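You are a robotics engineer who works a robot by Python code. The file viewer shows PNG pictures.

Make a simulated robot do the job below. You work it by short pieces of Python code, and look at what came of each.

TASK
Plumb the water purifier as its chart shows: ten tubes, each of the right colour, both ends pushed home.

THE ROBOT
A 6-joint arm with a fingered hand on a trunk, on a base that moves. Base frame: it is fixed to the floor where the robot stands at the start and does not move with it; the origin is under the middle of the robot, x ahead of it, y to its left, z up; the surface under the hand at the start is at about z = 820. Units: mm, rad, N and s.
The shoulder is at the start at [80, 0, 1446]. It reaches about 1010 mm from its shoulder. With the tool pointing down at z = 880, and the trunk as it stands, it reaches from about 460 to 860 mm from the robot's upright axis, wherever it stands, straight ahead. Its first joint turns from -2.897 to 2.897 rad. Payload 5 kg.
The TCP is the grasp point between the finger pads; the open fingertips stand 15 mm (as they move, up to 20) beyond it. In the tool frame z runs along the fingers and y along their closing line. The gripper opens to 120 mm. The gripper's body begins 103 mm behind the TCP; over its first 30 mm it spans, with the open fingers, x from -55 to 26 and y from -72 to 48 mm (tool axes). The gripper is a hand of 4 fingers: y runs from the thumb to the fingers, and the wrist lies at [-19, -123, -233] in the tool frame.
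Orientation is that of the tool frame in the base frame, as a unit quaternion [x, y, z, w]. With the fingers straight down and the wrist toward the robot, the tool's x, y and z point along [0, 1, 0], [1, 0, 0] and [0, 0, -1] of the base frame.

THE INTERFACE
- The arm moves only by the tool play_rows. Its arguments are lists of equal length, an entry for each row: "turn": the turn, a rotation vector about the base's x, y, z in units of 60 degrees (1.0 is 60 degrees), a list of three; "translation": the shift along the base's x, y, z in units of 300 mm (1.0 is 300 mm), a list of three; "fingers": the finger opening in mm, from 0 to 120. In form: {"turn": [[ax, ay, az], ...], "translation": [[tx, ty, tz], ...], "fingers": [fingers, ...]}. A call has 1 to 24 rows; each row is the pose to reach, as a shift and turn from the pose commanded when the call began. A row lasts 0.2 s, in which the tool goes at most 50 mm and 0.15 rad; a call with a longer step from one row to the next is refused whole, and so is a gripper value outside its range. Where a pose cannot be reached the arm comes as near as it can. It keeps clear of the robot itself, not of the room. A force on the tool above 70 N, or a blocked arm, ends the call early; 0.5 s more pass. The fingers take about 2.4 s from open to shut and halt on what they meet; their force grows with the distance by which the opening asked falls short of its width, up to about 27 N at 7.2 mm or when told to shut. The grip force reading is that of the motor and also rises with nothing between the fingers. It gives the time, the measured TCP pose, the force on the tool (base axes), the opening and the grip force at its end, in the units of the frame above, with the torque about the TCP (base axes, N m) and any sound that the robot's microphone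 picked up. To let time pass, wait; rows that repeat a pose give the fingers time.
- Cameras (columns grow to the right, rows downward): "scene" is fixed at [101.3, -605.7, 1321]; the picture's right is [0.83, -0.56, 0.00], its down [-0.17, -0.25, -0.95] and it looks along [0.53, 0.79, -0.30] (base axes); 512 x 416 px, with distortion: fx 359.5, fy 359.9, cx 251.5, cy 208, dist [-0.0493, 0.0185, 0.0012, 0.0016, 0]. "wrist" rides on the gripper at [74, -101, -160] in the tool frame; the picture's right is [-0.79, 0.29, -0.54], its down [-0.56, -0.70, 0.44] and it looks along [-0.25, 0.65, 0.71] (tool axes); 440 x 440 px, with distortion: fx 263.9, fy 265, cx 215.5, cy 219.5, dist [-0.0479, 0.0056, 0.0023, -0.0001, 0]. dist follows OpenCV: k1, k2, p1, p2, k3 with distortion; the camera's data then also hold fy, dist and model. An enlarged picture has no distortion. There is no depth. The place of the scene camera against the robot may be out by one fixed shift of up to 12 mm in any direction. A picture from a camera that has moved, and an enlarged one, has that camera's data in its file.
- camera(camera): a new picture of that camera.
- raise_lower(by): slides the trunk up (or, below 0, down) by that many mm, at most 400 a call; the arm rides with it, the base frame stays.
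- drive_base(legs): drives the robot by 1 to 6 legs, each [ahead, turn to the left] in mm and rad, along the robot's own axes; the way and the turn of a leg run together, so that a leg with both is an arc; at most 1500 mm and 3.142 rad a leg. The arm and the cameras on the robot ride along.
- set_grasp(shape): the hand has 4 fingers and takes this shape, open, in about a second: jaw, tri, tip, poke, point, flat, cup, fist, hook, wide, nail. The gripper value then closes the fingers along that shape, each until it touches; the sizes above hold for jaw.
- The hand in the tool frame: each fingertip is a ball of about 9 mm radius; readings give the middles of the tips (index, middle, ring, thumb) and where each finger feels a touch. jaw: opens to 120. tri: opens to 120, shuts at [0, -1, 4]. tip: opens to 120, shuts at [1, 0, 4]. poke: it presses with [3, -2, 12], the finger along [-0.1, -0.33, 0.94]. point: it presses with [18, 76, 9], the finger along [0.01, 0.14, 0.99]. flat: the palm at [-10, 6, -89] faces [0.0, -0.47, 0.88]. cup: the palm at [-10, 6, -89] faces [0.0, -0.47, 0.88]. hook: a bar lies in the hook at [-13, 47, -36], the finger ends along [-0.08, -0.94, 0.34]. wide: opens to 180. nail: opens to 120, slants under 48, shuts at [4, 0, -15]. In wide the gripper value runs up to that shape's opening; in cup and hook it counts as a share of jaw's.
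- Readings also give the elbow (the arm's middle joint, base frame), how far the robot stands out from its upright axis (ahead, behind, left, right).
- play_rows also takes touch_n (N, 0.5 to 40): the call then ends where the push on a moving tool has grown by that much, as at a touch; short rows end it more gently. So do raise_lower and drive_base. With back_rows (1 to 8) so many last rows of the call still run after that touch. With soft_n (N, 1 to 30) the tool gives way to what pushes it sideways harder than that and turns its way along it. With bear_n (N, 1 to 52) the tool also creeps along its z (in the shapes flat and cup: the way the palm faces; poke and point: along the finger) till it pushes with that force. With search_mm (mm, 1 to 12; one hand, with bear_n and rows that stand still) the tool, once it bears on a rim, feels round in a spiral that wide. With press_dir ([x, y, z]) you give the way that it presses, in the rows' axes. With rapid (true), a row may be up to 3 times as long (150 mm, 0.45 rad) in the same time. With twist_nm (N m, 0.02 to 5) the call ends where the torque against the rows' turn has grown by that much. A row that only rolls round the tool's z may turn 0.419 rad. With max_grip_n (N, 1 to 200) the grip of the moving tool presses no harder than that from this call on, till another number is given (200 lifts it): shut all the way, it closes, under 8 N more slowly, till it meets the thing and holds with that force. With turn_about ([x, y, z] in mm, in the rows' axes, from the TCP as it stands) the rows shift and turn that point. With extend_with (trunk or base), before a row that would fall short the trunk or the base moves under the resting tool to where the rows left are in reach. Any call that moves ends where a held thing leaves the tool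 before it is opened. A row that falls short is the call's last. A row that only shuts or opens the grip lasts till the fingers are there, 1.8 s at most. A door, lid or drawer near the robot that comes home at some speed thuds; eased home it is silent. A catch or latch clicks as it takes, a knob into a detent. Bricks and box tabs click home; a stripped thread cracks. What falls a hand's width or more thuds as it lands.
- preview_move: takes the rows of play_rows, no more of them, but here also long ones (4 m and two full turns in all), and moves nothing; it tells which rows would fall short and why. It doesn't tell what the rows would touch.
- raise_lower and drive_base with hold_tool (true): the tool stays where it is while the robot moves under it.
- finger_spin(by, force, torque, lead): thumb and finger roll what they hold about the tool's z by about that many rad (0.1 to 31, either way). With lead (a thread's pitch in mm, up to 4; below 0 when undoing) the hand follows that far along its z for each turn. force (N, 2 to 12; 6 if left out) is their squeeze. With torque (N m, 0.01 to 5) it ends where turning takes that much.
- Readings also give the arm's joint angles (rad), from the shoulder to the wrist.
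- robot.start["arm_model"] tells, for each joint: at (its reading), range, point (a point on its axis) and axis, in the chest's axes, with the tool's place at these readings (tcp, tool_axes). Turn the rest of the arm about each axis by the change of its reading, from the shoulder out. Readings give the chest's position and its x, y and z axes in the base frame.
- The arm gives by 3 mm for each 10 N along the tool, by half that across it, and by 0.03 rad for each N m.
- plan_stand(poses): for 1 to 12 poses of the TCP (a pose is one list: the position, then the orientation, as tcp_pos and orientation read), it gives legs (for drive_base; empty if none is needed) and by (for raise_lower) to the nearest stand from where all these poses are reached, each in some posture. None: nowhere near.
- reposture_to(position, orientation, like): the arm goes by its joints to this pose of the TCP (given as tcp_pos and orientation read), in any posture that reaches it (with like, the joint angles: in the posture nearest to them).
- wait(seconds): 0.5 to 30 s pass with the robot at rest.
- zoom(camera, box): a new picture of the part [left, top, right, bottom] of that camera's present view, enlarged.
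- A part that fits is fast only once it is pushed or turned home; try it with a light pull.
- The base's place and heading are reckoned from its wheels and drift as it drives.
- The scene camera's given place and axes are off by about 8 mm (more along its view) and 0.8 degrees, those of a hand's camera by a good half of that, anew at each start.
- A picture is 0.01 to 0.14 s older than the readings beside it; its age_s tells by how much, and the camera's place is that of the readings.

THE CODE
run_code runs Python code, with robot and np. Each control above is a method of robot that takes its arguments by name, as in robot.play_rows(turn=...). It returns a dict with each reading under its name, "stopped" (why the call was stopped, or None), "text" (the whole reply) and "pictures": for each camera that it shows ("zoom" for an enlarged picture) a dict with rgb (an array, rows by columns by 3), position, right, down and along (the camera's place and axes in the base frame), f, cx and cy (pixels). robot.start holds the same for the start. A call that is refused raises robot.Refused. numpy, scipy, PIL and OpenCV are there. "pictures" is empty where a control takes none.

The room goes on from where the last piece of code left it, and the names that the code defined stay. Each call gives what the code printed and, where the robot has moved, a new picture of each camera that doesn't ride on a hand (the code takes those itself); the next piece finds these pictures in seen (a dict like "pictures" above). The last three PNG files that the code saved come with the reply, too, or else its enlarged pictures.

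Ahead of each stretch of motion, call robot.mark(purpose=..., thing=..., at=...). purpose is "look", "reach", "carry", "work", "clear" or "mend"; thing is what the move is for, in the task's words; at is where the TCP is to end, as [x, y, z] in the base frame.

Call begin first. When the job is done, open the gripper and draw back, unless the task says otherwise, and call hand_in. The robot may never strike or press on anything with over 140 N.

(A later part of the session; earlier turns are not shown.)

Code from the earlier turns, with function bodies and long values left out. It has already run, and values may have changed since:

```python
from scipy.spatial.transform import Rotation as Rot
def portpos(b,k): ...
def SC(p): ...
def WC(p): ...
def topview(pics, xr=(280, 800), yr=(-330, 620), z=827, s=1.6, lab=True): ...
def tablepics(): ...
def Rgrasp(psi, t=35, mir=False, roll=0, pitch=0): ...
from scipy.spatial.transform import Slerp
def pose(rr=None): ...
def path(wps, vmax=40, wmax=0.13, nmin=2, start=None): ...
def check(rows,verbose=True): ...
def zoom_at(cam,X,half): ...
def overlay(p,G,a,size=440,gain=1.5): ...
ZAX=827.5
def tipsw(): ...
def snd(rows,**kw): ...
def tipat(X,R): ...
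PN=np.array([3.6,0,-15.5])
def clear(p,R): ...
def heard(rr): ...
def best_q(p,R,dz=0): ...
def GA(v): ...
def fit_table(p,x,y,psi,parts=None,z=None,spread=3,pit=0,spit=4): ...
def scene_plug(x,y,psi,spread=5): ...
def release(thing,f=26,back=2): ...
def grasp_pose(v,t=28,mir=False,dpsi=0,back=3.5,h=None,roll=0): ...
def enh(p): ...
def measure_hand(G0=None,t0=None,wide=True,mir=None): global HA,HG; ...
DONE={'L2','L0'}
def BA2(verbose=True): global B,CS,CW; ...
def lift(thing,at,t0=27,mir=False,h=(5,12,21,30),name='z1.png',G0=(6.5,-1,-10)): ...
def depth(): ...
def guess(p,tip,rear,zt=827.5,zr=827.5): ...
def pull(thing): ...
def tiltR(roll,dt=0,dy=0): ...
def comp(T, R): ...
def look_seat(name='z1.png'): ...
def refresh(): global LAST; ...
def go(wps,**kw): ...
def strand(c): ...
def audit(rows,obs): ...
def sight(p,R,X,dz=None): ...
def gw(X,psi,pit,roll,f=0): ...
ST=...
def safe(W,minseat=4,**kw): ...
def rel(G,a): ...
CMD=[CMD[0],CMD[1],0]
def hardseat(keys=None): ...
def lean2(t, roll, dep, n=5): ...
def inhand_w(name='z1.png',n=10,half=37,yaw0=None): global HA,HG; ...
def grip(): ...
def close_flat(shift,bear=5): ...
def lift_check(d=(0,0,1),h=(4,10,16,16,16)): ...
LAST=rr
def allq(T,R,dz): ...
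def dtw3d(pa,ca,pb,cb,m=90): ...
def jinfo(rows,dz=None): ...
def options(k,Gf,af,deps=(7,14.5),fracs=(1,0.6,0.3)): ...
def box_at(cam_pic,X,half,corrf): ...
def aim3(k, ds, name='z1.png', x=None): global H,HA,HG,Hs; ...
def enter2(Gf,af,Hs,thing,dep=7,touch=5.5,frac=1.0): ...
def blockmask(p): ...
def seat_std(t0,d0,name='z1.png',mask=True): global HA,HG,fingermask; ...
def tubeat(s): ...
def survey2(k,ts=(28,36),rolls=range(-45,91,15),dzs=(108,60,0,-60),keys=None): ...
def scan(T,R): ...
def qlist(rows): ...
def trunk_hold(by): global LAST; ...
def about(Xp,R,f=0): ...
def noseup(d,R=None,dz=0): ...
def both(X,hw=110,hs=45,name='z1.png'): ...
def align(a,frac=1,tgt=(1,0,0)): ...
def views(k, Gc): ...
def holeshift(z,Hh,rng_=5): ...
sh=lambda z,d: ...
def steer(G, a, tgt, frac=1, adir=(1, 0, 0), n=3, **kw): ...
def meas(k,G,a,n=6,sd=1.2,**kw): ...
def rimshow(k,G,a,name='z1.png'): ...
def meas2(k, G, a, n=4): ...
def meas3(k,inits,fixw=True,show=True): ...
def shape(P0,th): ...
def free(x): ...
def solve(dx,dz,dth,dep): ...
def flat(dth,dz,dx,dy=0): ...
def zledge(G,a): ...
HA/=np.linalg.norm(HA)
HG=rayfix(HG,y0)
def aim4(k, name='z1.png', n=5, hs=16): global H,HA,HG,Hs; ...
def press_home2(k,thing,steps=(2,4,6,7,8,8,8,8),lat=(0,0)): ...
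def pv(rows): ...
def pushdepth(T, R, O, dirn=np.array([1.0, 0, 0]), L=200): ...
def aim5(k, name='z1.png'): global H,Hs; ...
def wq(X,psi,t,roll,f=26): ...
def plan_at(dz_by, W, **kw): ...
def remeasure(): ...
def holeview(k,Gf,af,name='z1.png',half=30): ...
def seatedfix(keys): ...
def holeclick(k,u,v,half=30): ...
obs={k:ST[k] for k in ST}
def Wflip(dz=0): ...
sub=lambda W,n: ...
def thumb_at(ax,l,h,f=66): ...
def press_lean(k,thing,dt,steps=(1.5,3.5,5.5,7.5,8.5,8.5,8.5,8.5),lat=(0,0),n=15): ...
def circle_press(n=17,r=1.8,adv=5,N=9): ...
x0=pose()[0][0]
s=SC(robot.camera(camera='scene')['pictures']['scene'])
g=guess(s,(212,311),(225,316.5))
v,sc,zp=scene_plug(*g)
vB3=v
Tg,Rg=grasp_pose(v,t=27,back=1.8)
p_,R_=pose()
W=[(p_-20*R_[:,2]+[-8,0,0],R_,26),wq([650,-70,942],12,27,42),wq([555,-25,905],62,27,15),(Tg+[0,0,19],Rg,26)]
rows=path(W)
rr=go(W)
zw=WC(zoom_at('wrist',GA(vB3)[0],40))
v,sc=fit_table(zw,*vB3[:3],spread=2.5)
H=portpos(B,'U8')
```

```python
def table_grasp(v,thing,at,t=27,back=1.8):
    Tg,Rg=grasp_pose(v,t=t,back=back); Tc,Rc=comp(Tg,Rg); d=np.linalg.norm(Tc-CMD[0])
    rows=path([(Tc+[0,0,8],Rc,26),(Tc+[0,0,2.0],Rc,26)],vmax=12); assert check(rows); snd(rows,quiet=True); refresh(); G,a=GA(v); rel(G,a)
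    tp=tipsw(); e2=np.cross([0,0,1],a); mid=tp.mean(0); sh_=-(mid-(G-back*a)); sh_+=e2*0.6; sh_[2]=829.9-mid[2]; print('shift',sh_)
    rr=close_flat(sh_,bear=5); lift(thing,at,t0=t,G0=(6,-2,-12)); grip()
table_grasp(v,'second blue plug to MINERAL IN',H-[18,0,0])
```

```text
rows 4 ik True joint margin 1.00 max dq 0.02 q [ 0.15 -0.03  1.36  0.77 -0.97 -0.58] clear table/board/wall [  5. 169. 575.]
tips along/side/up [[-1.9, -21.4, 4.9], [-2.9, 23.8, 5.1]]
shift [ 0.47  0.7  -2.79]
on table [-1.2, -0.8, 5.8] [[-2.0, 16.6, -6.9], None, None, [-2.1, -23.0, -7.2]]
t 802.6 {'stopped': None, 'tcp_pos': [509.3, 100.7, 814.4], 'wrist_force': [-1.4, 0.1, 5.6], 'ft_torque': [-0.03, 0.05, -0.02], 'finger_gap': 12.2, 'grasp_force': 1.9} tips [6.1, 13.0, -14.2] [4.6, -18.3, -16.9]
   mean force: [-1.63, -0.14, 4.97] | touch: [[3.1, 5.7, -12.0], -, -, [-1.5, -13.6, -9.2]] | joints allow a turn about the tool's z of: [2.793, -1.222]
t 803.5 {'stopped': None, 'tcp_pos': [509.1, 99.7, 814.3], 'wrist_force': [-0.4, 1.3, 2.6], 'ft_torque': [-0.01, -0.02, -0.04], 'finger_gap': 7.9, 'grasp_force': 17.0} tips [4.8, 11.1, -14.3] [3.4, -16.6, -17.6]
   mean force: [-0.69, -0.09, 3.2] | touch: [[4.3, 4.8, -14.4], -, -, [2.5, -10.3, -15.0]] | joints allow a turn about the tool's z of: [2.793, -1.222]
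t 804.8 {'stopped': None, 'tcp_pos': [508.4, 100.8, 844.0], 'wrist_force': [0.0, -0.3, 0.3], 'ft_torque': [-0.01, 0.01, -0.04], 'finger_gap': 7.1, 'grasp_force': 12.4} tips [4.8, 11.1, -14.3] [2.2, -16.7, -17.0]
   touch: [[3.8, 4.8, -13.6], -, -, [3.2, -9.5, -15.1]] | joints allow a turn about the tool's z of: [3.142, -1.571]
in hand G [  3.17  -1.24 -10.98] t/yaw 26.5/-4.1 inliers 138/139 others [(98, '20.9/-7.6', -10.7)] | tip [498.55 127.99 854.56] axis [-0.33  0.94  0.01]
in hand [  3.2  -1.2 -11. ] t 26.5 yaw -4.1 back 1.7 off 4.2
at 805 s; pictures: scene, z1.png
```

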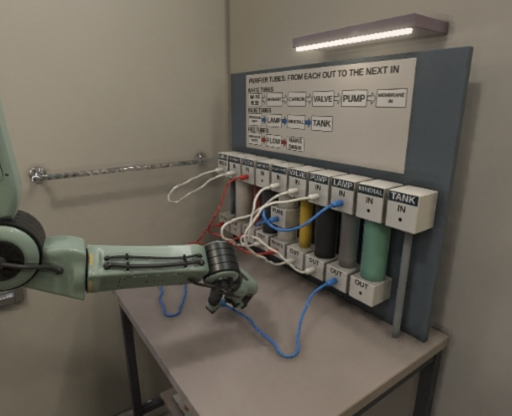

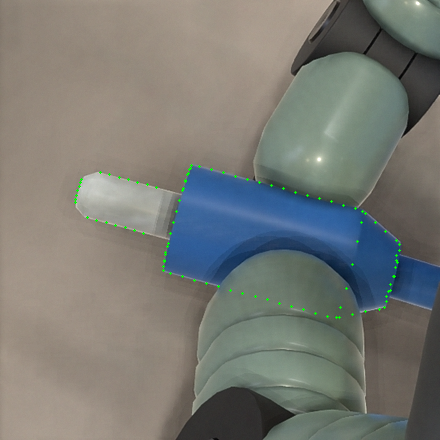

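```python
Ri=tiltR(0,-3)
W=[gw([510,50,905],88,8,0),gw([530,-35,985],62,18,0),gw([580,-115,1070],32,18,0),gw([655,-135,1112],8,8,0),(tipat(H-[14,0,1],Ri),Ri,0)]
rows=path(W,vmax=40); check(rows); audit(rows,obs); print(jinfo(rows),pv(rows))
for p,R,f in rows[::2]: print((p+R@HG).round(),scan(p,R),'plug %.0f'%min(np.linalg.norm(O[:,:3]-(p+R@(HG+30*HA)),axis=1).min() for O in obs.values()))
zc=SC(zoom_at('scene',H,43)); dS,s1=holeshift(zc,H); print(dS,s1,sight(W[-1][0],Ri,H-[14,0,0]))
```

```text
rows 19 ik True joint margin 0.36 max dq 0.21 q [-0.01  0.44  1.59 -0.68 -1.65  1.6 ] clear table/board/wall [ 34.  32. 569.]
audit (mm,row,part) {'B2': (23, 18, 5), 'W3': (89, 0, 4), 'W5': (86, 0, 4), 'R1': (263, 0, 3), 'R2': (134, 0, 3), 'W2': (346, 0, 3), 'W4': (25, 1, 4), 'seat': (23, 18, 5)} forearm low 1002
(np.float64(0.2094915530717092), np.float64(0.9086769011594839)) every row is in reach
[508.  95. 860.] {} plug 150
[509.  68. 887.] {'W4': '27(4)'} plug 127
[512.  32. 923.] {} plug 86
[523. -13. 964.] {} plug 60
[ 538.  -55. 1005.] {} plug 78
[ 561.  -97. 1047.] {} plug 71
[ 591. -120. 1080.] {} plug 78
[ 631. -133. 1107.] {} plug 83
[ 680. -133. 1112.] {} plug 81
[ 710. -127. 1110.] {'B2': '23(5)', 'seat': '23(5)'} plug 77
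[-0.03  0.05  0.02] 1.2085204124450684 -3(0)
at 805 s; pictures: scene, 2356_zoom.png
```

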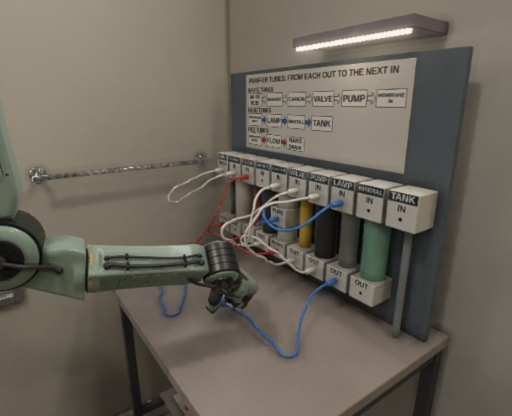

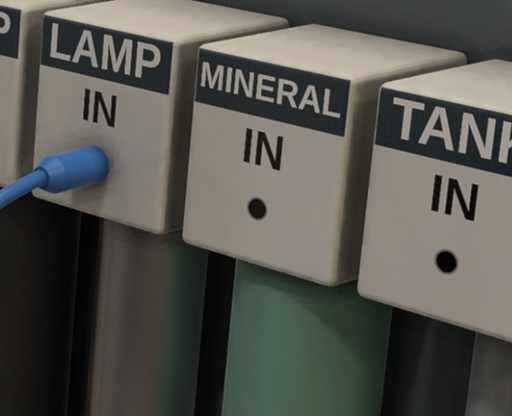

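```python
rows=safe(W,vmax=40); rr=go(W,vmax=40)
Gf,af=aim5('U8'); holeview('U8',Gf,af,name='z2.png'); options('U8',Gf,af,deps=(14.5,))
```

```text
rows 19 ik True joint margin 0.36 max dq 0.21 q [-0.01  0.44  1.59 -0.68 -1.65  1.6 ] clear table/board/wall [ 34.  32. 569.]
seated plugs 21.3 board 32.0
rows 19 ik True joint margin 0.36 max dq 0.21 q [-0.01  0.44  1.59 -0.68 -1.65  1.6 ] clear table/board/wall [ 34.  32. 569.]
t 809.2 {'stopped': None, 'tcp_pos': [713.5, -130.2, 1097.7], 'wrist_force': [-0.4, 0.1, -0.7], 'ft_torque': [0.05, -0.07, -0.02], 'finger_gap': 5.8, 'grasp_force': 13.0} tips [7.1, 9.7, -15.1] [3.7, -16.3, -17.2]
   touch: [[7.1, 4.3, -11.7], -, -, [5.6, -9.7, -13.6]] | joints allow a turn about the tool's z of: [0.698, -3.84]
settled by [ 1.72  2.3  -0.08]
pose off by [ 3.63  0.02 -1.18] -> resync
holes [('U8', 0.55, [0.0, 0.2]), ('U9', 0.72, [0.1, -0.3])] fix [-1.1  -0.47  1.38] [-0.24 -0.07  0.  ] sd [0.27 0.77 1.13]
in hand G [ 4.7  -1.49 -9.02] t/yaw 13.3/6.1 inliers 107/126 others [(103, '16.4/8.3', -9.6), (74, '3.8/-0.7', -5.0)] | tip [ 745.09 -131.64 1113.14] axis [ 0.97 -0.17  0.18]
in hand [ 4.7 -1.5 -9. ] t 13.3 yaw 6.1 back 2.4 off 6.1
TIP-HOLE [-10.19  -5.47   5.02] axis deg [-9.94 10.39] seen ['U8', 'U9']
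camera [ 726.38  -26.37 1270.79]
1 14.5 [287.7   4.5 585.1] [(2, 4.5), (0, 5.1), (3, 5.3)] seat 18(5) ([0.02, 0.55, 1.45, -0.62, -1.66, 1.36], 0.35)
0.6 14.5 [285.    7.9 576.7] [(0, 7.0), (2, 7.9), (5, 9.0)] seat 15(5) ([0.01, 0.53, 1.47, -0.64, -1.64, 1.47], 0.37)
0.3 14.5 [283.1   7.  570.1] [(5, 7.0), (0, 8.2), (1, 8.7)] seat 13(5) ([-0.0, 0.51, 1.47, -0.66, -1.62, 1.55], 0.38)
at 810 s; pictures: scene, z1.png, z2.png
```

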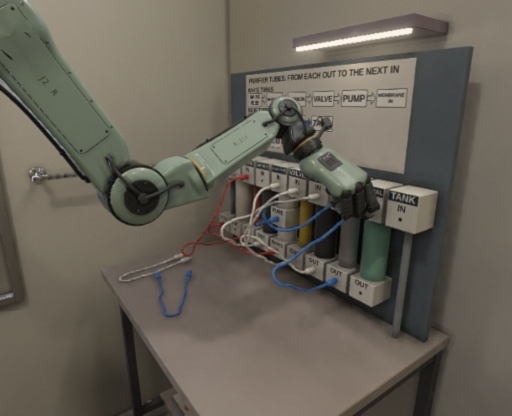

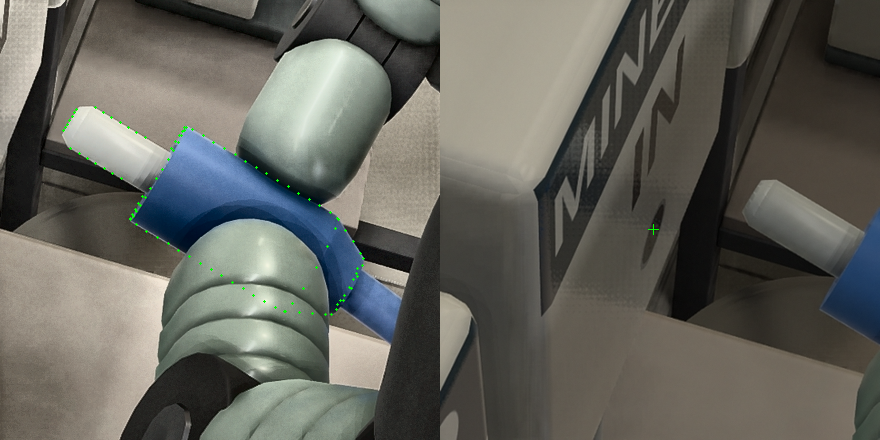

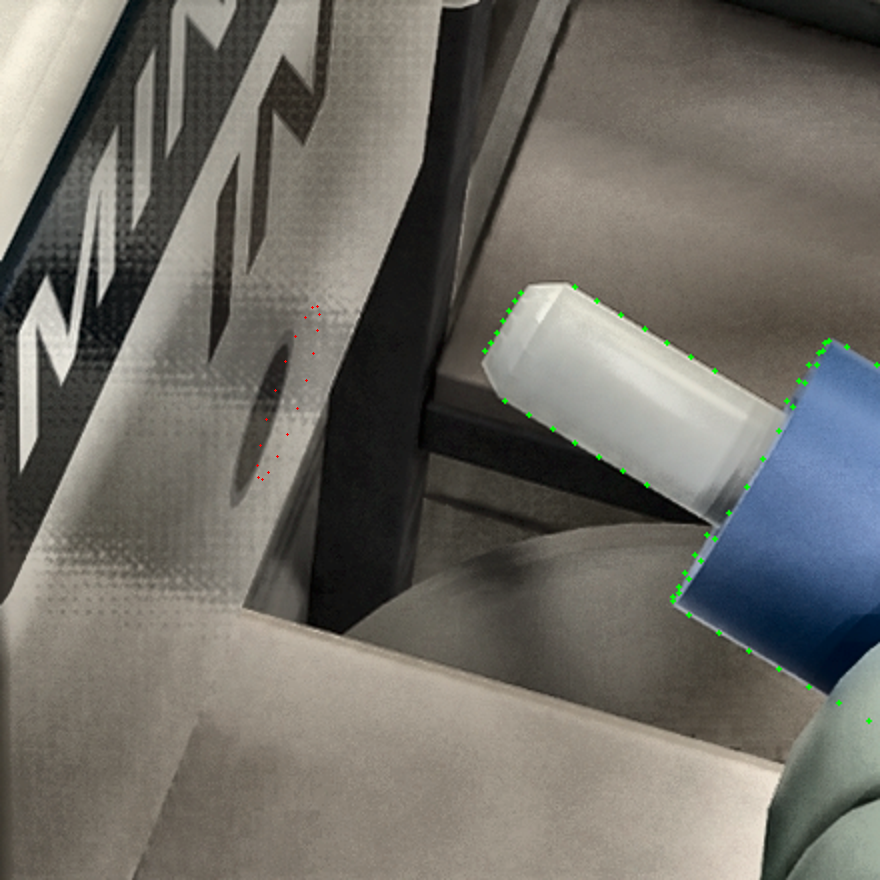

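```python
Hs=holeclick('U8',263,418); Hs0=Hs.copy()
def preenter(Gf,af,Hs,gap=6,frac=0.85,n=4):
    tip=Gf+30*af; Q=align(af,frac); R1=Q@CMD[1]; hv=HG+30*HA; d=Hs-[gap,0,0]-tip; sl=Slerp([0,1],Rot.from_matrix([CMD[1],R1])); rows=[]
    for u in (1-np.cos(np.linspace(0,np.pi,n+1)[1:]))/2:
        R=sl(u).as_matrix(); rows.append((CMD[0]+(CMD[1]-R)@hv+u*d,R,0))
    assert check(rows); rr=snd(rows+[rows[-1]]); return rr
zw,Gf,af=remeasure(); preenter(Gf,af,Hs,gap=7)
zw,Gf,af=remeasure(); grip(); print('tip-hole',Gf+30*af-Hs,np.degrees(af[1:])); holeview('U8',Gf,af)
```

```text
hole shift [ 0.8   1.37 -0.7 ]
in hand G [ 4.74 -1.54 -9.1 ] t/yaw 13.3/6.1 inliers 110/127 others [(104, '16.4/8.3', -9.4), (72, '3.4/-0.9', -4.8)] | tip [ 745.1  -131.59 1113.21] axis [ 0.97 -0.17  0.18]
rows 4 ik True joint margin 0.33 max dq 0.08 q [ 0.02  0.49  1.54 -0.63 -1.68  1.38] clear table/board/wall [285.  26. 570.]
t 810.8 {'stopped': None, 'tcp_pos': [712.9, -127.7, 1099.0], 'wrist_force': [-0.2, 0.6, -0.5], 'ft_torque': [0.02, -0.03, 0.0], 'finger_gap': 6.3, 'grasp_force': 12.5} tips [5.0, 11.4, -14.5] [5.4, -15.4, -16.9]
   touch: [[5.1, 4.7, -12.9], -, -, [3.6, -9.0, -12.2]] | joints allow a turn about the tool's z of: [0.698, -3.84]
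in hand G [ 4.66 -1.45 -8.89] t/yaw 12.9/6.1 inliers 120/141 others [(95, '3.1/-0.9', -5.6)] | tip [ 746.53 -126.92 1109.2 ] axis [ 1.   -0.03  0.03]
in hand [ 4.7 -1.5 -8.9] t 12.9 yaw 6.1 back 2.3 off 6.2
tip-hole [-8.43 -1.72  0.34] [-1.86  1.92]
camera [ 737.24  -23.45 1268.88]
at 811 s; pictures: scene, z1.png
```

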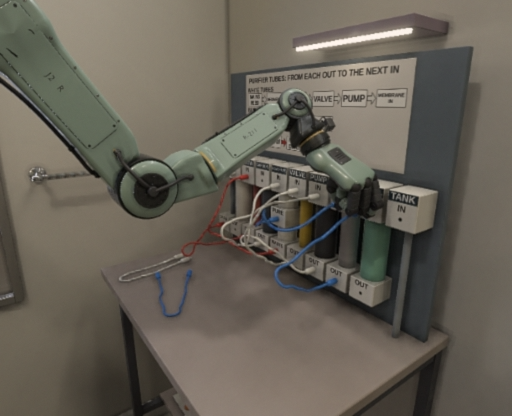

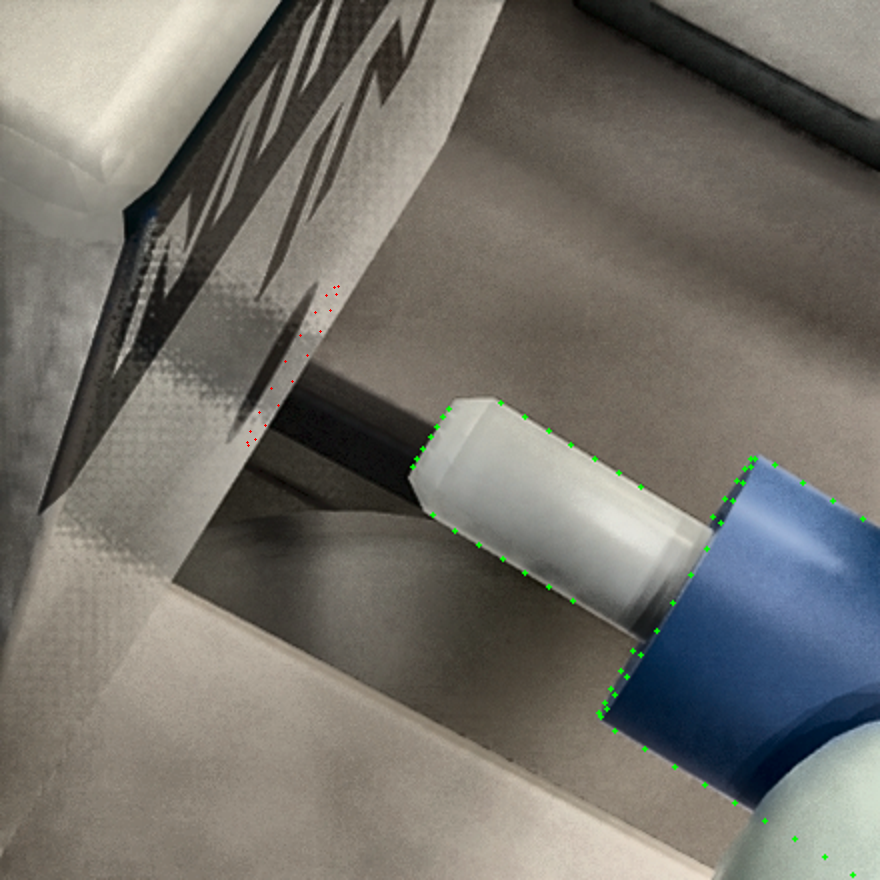

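```python
Hs=holeclick('U8',273,363)
rr=enter2(Gf,af,Hs,'blue plug into MINERAL IN',dep=6.5,touch=5.5,frac=0.2)
zw,Gf,af=measure_hand(); grip(); print('tip-hole',Gf+30*af-Hs)
overlay(dict(zw,rgb=enh(zw)),Gf,af,gain=1.0).resize((660,660)).save('z1.png')
```

```text
hole shift [ 0.89  0.35 -0.13]
clearance at entry [286.5  10.8 580.9] home [286.5   2.8 580.9] seated 15(5)
t 812.5 {'stopped': None, 'tcp_pos': [726.1, -128.5, 1098.9], 'wrist_force': [-3.8, -4.3, -2.8], 'ft_torque': [0.06, -0.04, -0.14], 'finger_gap': 5.9, 'grasp_force': 25.9} tips [5.0, 11.4, -14.5] [4.6, -14.7, -16.3]
   touch: [[7.0, 5.9, -8.7], -, -, [3.0, -8.9, -11.2]] | joints allow a turn about the tool's z of: [0.873, -4.189]
depth by hand 5.1 tip-hole [ 5.13 -1.04 -0.91]
in hand G [ 2.82 -0.24 -8.88] t/yaw 14.4/4.8 inliers 114/148 others [(88, '8.4/0.5', -6.6), (87, '4.2/-2.4', -6.3)] | tip [ 758.53 -127.92 1107.3 ] axis [ 1.   -0.01 -0.  ]
in hand [ 2.8 -0.2 -8.9] t 14.4 yaw 4.8 back 0.9 off 6.6
tip-hole [ 3.47 -1.7  -2.14]
at 813 s; pictures: scene, z1.png
```

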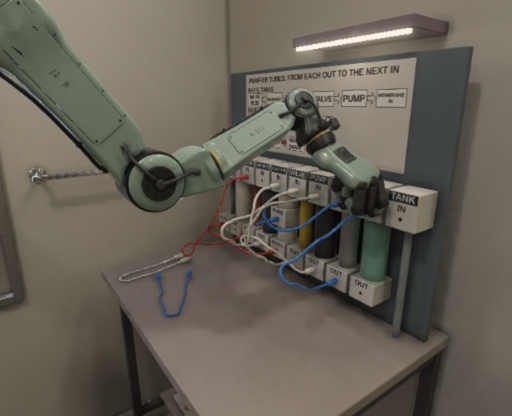

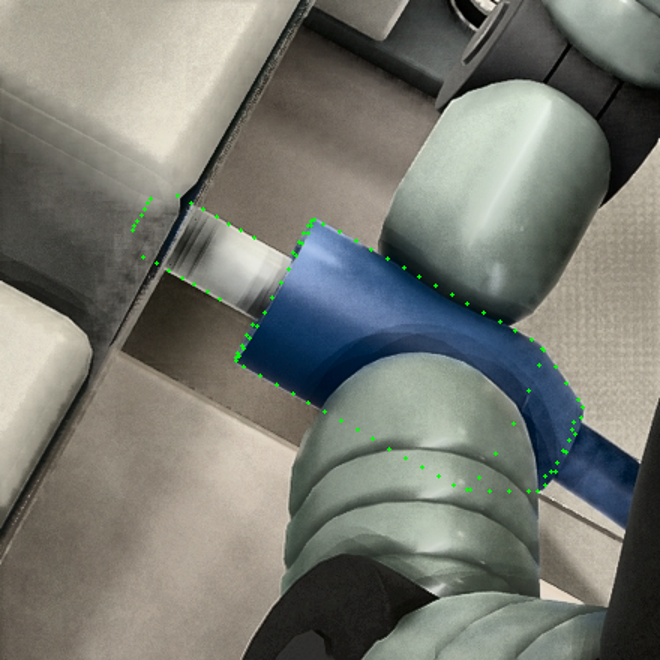

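```python
ok=press_lean('U8','blue plug in MINERAL IN',4,steps=(1.5,3.5,5.5,7.5,9.5,10,10,10),lat=(-1.3,-0.9)); print(ok)
```

```text
clear home [285.4   2.2 583.5] z [ 0.25  0.02 -0.97] -> [ 0.32  0.02 -0.95]
t 815.3 {'stopped': None, 'tcp_pos': [736.9, -128.6, 1098.3], 'wrist_force': [-10.9, -1.5, -0.3], 'ft_torque': [0.0, -0.15, -0.04], 'finger_gap': 5.7, 'grasp_force': 26.9} tips [5.0, 11.4, -14.5] [3.2, -14.9, -17.0]
   mean force: [-12.53, -0.92, -0.37] | touch: [[4.1, 4.8, -10.4], -, -, [1.4, -8.2, -10.8]] | joints allow a turn about the tool's z of: [1.571, -4.189]
depth 11.7
False
at 815 s; pictures: scene, z1.png
```

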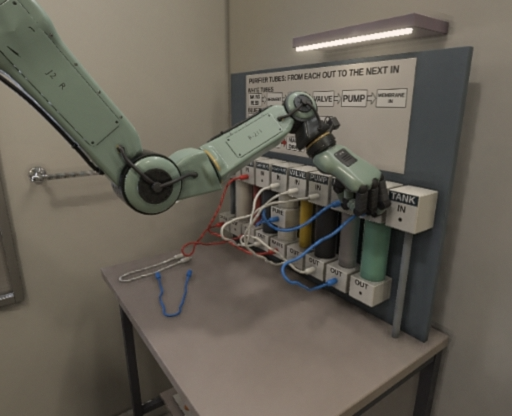

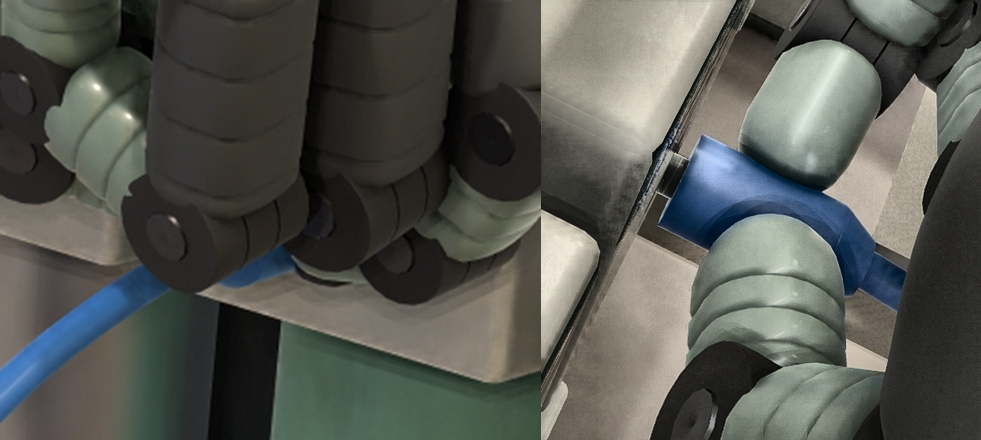

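```python
rr=snd([(CMD[0]+[dx,-0.4,0],CMD[1],0) for dx in (2,3.5,4.5,4.5,4.5,4.5)],bear_n=16,press_dir=[1,0,0]); print('depth %.1f'%depth(),np.round(clear(*pose()),1))
def pull2(thing,want=3.0):
    rr=pull(thing)
    if rr['wrist_force'][0]<want-0.7:
        x0=pose()[0][0]; rr=snd([(CMD[0]-[(want+0.8-rr['wrist_force'][0])*0.6,0,0],CMD[1],0)]*2,quiet=True); print('pull',rr['wrist_force'][0],'moved %.1f'%(pose()[0][0]-x0))
if heard(rr): pull2('blue plug in MINERAL IN'); DONE.add('U8')
look_seat()
```

```text
t 816.9 {'stopped': None, 'tcp_pos': [740.0, -129.3, 1098.5], 'wrist_force': [-17.2, 0.0, -0.5], 'ft_torque': [0.03, -0.2, -0.05], 'finger_gap': 5.9, 'grasp_force': 27.0} tips [5.0, 11.4, -14.5] [3.2, -14.9, -17.0]
   mean force: [-15.21, 0.25, 0.08] | touch: [[5.1, 5.4, -9.5], -, -, [2.0, -8.4, -11.1]] | joints allow a turn about the tool's z of: [1.571, -4.189] | heard: snap
depth 14.8 [286.6   4.3 586.4]
pull 2.7 N, hand moved -2.9
at 818 s; pictures: scene, z1.png
```

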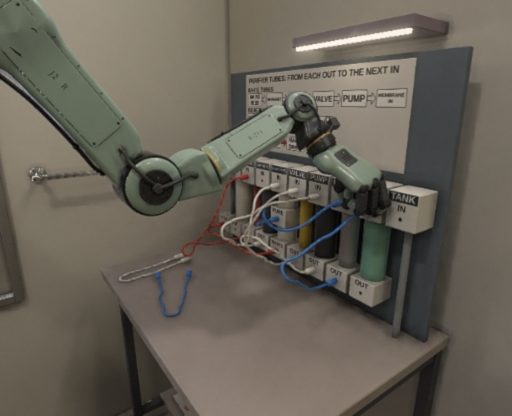

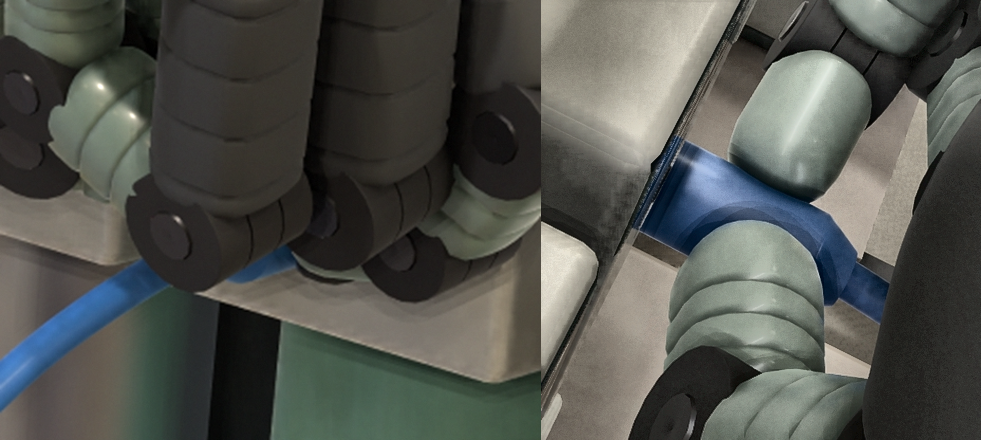

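```python
import inspect
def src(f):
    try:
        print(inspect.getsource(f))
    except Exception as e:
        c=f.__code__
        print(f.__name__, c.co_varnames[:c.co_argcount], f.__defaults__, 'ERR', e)
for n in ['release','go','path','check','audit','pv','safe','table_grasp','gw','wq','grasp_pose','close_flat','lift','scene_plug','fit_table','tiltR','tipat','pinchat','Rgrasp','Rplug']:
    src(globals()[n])
print(pose())
```

```text
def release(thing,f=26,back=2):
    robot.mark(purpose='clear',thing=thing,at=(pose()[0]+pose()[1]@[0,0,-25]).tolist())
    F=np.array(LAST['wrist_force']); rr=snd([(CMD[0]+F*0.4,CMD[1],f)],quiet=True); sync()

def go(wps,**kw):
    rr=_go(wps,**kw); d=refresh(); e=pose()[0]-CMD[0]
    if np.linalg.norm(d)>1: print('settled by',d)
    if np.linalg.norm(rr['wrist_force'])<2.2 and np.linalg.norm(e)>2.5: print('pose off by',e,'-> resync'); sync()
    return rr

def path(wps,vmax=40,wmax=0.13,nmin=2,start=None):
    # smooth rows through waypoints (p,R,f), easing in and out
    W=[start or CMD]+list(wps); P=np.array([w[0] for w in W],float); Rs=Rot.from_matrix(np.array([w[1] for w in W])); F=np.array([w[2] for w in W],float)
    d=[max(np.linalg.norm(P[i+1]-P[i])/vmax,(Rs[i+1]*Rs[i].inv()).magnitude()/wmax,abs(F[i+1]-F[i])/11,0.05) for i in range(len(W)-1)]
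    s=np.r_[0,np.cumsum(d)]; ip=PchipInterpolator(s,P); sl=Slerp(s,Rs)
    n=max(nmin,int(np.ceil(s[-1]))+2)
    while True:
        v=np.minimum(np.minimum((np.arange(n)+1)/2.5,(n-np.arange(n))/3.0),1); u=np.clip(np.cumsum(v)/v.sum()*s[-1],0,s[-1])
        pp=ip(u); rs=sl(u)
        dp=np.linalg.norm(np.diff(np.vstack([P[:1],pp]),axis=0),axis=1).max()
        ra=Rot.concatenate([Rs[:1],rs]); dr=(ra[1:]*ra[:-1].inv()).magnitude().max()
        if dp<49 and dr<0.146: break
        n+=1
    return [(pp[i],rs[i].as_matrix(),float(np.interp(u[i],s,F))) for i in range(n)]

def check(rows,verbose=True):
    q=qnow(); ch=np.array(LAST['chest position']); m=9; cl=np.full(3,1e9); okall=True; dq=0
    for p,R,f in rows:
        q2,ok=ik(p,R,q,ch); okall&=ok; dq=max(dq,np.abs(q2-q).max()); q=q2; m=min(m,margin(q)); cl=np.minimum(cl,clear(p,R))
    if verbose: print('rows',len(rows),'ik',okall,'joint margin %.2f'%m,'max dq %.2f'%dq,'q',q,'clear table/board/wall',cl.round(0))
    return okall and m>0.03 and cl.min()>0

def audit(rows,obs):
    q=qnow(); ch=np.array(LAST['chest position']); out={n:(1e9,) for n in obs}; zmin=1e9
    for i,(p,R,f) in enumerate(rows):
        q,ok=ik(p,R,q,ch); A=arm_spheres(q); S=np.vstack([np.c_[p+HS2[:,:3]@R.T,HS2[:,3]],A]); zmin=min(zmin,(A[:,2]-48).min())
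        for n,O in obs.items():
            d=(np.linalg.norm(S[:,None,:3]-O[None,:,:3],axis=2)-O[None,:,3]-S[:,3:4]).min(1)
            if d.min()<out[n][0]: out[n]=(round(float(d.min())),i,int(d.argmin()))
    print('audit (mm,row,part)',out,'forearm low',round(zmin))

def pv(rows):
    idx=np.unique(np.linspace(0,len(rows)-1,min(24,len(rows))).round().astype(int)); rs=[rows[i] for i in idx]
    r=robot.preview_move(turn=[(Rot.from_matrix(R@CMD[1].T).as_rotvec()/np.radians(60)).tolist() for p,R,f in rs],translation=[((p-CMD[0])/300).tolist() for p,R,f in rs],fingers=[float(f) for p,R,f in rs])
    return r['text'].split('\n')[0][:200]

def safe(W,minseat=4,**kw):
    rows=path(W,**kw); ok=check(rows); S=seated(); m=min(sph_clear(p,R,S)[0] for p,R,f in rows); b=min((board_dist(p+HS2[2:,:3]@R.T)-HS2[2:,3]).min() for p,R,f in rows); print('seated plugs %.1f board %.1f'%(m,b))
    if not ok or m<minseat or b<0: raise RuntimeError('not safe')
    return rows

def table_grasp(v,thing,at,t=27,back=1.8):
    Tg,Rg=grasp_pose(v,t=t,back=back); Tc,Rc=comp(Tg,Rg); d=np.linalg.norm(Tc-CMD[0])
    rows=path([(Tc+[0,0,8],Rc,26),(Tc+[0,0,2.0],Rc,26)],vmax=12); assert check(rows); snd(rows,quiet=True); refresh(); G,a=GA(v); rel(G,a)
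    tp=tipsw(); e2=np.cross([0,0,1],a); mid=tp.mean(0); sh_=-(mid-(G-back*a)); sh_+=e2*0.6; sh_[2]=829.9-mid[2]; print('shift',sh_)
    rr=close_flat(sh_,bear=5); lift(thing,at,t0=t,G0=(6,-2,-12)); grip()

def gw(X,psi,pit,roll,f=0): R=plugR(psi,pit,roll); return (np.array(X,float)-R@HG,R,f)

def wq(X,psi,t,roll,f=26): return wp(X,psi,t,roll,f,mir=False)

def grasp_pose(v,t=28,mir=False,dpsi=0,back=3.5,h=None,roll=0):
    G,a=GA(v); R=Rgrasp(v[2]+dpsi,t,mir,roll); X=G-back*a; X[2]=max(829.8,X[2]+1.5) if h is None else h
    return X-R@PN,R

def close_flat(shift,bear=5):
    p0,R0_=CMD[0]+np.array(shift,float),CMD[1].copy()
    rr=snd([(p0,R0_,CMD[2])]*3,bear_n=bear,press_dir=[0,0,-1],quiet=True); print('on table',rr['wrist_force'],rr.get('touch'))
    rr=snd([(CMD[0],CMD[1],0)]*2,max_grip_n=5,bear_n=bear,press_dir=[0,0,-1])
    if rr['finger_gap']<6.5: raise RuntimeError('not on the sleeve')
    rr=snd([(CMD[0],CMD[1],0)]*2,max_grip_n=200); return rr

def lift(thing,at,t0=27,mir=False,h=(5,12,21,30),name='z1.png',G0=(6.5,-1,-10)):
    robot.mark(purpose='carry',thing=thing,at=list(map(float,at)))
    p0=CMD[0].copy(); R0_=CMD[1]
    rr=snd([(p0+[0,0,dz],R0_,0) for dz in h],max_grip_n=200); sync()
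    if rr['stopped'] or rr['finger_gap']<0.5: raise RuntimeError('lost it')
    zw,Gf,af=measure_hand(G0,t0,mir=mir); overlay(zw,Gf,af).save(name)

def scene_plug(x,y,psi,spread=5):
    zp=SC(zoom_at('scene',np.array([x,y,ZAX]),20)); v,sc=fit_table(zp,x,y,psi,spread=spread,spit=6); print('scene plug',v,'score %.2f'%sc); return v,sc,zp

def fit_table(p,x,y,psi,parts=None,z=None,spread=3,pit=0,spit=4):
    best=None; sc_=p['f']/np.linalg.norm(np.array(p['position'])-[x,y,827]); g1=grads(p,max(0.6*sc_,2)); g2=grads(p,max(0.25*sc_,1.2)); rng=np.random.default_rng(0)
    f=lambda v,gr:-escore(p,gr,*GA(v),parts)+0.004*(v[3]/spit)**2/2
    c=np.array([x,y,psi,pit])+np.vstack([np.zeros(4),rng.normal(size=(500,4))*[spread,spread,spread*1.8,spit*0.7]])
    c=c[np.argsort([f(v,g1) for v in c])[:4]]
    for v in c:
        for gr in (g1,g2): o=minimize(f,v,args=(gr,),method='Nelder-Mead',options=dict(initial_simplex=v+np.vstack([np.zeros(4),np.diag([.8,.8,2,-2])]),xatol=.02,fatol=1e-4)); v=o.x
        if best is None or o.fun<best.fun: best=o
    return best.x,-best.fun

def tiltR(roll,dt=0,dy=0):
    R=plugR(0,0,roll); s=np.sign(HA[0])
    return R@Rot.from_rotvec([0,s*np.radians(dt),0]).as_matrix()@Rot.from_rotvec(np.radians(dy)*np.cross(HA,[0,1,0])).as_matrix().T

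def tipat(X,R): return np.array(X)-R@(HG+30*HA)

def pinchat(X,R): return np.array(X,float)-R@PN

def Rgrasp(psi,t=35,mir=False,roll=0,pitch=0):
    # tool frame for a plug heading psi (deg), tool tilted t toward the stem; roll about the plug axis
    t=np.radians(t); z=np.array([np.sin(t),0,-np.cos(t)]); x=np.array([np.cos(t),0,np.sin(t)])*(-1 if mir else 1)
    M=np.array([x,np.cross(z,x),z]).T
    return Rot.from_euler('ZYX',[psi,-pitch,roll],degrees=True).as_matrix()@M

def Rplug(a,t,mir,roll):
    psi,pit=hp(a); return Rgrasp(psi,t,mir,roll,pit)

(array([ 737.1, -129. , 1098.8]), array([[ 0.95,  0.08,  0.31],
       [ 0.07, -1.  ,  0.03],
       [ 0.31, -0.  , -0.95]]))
at 818 s; pictures: none, as the robot has not moved
```

```python
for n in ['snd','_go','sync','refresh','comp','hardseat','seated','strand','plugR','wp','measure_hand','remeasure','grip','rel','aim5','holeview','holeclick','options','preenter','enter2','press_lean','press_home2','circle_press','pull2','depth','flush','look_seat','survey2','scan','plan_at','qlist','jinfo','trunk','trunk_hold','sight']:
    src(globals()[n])
print(HG,HA,PN,ZAX)
print({k:(np.array(v).shape) for k,v in obs.items()}, {k:np.array(v).round(0).tolist() for k,v in ST.items()})
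```

```text
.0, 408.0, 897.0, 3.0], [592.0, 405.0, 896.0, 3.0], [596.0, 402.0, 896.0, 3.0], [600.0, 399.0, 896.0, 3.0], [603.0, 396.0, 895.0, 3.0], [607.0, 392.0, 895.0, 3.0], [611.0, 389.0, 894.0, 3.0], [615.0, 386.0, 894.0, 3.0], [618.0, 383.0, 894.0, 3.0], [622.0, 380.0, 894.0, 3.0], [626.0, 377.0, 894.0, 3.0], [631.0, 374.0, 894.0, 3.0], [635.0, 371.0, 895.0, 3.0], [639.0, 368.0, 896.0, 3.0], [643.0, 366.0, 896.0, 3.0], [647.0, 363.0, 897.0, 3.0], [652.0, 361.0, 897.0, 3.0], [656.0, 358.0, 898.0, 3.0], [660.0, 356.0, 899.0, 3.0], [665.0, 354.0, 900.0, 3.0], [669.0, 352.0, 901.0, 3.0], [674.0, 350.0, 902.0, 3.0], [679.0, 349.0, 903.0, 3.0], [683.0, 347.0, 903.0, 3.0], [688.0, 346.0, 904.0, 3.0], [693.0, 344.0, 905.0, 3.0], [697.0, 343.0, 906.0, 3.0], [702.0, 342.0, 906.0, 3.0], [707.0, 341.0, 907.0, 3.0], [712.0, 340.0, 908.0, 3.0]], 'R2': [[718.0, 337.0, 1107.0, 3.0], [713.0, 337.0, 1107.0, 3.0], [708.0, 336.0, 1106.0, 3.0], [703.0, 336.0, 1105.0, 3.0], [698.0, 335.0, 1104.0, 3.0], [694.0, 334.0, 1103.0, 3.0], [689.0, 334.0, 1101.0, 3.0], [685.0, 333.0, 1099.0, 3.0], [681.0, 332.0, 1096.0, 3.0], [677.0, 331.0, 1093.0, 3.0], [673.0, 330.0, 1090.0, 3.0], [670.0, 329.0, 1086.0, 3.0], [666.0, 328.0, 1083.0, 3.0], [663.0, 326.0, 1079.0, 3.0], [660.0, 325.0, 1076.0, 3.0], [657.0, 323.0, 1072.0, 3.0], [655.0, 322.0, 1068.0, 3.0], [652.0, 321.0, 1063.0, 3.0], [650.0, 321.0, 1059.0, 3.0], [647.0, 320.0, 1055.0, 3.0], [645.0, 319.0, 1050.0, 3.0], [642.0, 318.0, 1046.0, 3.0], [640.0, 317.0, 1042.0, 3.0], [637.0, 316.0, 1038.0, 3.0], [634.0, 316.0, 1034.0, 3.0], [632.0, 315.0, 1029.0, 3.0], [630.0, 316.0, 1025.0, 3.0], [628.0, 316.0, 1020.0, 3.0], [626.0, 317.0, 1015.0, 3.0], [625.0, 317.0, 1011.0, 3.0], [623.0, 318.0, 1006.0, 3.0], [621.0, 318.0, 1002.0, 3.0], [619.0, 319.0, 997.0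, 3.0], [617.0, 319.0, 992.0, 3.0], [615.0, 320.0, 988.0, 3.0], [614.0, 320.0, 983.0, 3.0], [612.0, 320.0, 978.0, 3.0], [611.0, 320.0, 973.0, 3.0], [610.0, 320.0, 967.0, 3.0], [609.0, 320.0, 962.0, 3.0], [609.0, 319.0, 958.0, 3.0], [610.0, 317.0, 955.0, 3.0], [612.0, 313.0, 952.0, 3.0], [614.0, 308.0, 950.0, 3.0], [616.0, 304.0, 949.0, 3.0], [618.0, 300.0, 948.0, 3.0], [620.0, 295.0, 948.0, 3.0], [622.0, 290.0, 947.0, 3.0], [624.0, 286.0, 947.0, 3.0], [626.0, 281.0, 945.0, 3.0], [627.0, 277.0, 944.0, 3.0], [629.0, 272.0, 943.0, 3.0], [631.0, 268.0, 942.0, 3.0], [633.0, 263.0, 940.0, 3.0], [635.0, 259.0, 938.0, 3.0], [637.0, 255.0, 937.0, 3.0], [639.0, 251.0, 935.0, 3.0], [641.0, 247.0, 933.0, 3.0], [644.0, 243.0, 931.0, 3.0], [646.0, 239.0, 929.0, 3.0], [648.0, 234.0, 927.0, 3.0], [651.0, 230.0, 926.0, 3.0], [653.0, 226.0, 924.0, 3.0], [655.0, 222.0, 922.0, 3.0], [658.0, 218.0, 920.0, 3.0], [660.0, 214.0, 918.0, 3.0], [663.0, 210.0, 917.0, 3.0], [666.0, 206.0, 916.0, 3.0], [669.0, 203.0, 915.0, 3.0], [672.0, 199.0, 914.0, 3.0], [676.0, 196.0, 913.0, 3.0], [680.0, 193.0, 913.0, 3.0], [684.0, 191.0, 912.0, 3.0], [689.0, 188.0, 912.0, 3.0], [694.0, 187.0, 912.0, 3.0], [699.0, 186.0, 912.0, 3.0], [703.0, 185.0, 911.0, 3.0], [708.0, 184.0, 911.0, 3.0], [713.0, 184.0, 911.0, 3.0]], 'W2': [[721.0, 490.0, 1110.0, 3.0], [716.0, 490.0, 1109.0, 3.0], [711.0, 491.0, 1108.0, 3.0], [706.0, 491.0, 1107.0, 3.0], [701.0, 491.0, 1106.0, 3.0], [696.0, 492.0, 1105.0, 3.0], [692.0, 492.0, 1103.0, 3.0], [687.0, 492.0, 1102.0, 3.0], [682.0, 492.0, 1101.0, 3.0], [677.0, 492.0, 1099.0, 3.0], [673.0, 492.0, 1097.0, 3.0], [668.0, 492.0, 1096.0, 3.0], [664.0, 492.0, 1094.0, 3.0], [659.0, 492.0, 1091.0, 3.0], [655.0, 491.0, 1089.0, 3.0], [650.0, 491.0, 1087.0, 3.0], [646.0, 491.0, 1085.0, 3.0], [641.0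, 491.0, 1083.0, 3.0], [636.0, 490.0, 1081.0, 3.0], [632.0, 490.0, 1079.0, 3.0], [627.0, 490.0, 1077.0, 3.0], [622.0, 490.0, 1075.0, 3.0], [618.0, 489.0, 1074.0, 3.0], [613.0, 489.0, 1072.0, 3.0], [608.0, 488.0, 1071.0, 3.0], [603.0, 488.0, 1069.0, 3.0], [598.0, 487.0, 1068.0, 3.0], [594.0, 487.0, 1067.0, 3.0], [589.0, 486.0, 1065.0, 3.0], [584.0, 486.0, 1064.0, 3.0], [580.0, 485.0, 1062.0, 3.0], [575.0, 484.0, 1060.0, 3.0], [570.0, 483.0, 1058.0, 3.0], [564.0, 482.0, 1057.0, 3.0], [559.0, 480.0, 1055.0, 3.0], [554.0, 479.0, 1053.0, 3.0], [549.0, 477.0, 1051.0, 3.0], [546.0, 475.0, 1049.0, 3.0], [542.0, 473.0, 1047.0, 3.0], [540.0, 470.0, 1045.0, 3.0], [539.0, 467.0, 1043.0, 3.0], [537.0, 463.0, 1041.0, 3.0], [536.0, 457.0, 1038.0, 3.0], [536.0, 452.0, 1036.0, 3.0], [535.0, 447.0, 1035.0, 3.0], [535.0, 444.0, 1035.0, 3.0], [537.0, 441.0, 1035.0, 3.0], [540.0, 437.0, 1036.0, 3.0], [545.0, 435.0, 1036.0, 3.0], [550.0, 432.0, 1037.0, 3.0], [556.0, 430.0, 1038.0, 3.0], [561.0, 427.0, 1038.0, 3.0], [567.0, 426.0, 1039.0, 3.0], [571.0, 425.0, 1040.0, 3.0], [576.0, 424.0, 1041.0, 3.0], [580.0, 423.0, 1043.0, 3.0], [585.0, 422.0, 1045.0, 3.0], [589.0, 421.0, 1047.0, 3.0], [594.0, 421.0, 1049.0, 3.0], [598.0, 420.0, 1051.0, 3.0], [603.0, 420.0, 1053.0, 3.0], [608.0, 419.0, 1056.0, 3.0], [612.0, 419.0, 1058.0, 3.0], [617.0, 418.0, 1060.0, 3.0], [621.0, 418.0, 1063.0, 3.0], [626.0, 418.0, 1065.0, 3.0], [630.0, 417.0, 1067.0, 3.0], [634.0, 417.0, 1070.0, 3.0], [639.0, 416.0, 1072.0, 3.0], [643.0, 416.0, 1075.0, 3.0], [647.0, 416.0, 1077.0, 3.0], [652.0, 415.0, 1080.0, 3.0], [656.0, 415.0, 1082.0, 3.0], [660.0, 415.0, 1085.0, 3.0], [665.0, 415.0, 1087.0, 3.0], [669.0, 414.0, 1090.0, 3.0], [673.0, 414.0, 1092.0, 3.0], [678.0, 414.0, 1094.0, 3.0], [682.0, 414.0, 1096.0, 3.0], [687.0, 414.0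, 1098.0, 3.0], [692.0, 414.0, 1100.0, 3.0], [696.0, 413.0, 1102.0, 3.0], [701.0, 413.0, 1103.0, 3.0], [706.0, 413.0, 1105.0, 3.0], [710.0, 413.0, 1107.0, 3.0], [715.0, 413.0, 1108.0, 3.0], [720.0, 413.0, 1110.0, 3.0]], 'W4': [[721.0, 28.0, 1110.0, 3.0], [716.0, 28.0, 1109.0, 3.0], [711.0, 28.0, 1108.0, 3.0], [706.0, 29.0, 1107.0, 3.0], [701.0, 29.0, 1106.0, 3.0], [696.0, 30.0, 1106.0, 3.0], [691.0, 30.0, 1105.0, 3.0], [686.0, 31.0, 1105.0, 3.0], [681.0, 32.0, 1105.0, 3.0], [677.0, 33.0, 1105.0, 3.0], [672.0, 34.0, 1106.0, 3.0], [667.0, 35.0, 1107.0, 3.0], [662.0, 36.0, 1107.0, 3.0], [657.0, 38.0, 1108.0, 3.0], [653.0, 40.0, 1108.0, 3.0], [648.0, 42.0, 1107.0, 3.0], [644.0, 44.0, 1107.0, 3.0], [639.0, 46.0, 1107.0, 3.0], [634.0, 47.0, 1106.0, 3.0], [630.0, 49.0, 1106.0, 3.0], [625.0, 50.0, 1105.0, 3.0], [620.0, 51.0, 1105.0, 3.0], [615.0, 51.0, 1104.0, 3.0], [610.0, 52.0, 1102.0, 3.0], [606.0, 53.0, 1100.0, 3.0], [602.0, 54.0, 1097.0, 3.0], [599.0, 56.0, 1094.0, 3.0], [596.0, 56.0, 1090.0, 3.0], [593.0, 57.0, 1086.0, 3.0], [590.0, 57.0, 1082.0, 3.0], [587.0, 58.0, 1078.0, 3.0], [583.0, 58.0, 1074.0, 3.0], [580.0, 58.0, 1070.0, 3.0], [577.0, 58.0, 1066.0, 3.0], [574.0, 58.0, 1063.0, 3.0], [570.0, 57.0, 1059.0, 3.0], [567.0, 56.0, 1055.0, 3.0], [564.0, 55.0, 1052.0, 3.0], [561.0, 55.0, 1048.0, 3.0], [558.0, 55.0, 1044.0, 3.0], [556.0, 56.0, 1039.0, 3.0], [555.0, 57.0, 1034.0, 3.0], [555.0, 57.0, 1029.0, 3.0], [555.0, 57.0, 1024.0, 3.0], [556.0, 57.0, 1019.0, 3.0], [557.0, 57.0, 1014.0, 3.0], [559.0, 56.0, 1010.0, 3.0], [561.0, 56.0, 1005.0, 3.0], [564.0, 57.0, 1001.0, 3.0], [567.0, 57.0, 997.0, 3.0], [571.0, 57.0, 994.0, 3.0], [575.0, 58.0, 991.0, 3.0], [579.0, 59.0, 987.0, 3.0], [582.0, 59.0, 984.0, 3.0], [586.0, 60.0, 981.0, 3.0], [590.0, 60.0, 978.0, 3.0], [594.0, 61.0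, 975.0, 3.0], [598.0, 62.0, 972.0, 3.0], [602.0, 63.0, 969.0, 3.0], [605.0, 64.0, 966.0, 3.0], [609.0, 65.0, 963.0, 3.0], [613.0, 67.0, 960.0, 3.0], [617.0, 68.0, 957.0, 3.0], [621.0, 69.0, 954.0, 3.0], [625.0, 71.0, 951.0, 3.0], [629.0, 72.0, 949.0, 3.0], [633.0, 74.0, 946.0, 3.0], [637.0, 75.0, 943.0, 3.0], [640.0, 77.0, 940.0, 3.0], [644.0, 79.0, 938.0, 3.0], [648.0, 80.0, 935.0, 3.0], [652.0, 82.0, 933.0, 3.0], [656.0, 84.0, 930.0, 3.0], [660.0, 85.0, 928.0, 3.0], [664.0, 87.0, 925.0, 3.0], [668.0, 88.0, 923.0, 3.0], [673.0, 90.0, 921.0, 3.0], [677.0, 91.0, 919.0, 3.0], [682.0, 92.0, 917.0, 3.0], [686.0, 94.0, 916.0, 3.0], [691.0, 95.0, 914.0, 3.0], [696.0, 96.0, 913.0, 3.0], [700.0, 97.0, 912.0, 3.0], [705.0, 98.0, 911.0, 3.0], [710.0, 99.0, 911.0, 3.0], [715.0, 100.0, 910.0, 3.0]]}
at 818 s; pictures: none, as the robot has not moved
```

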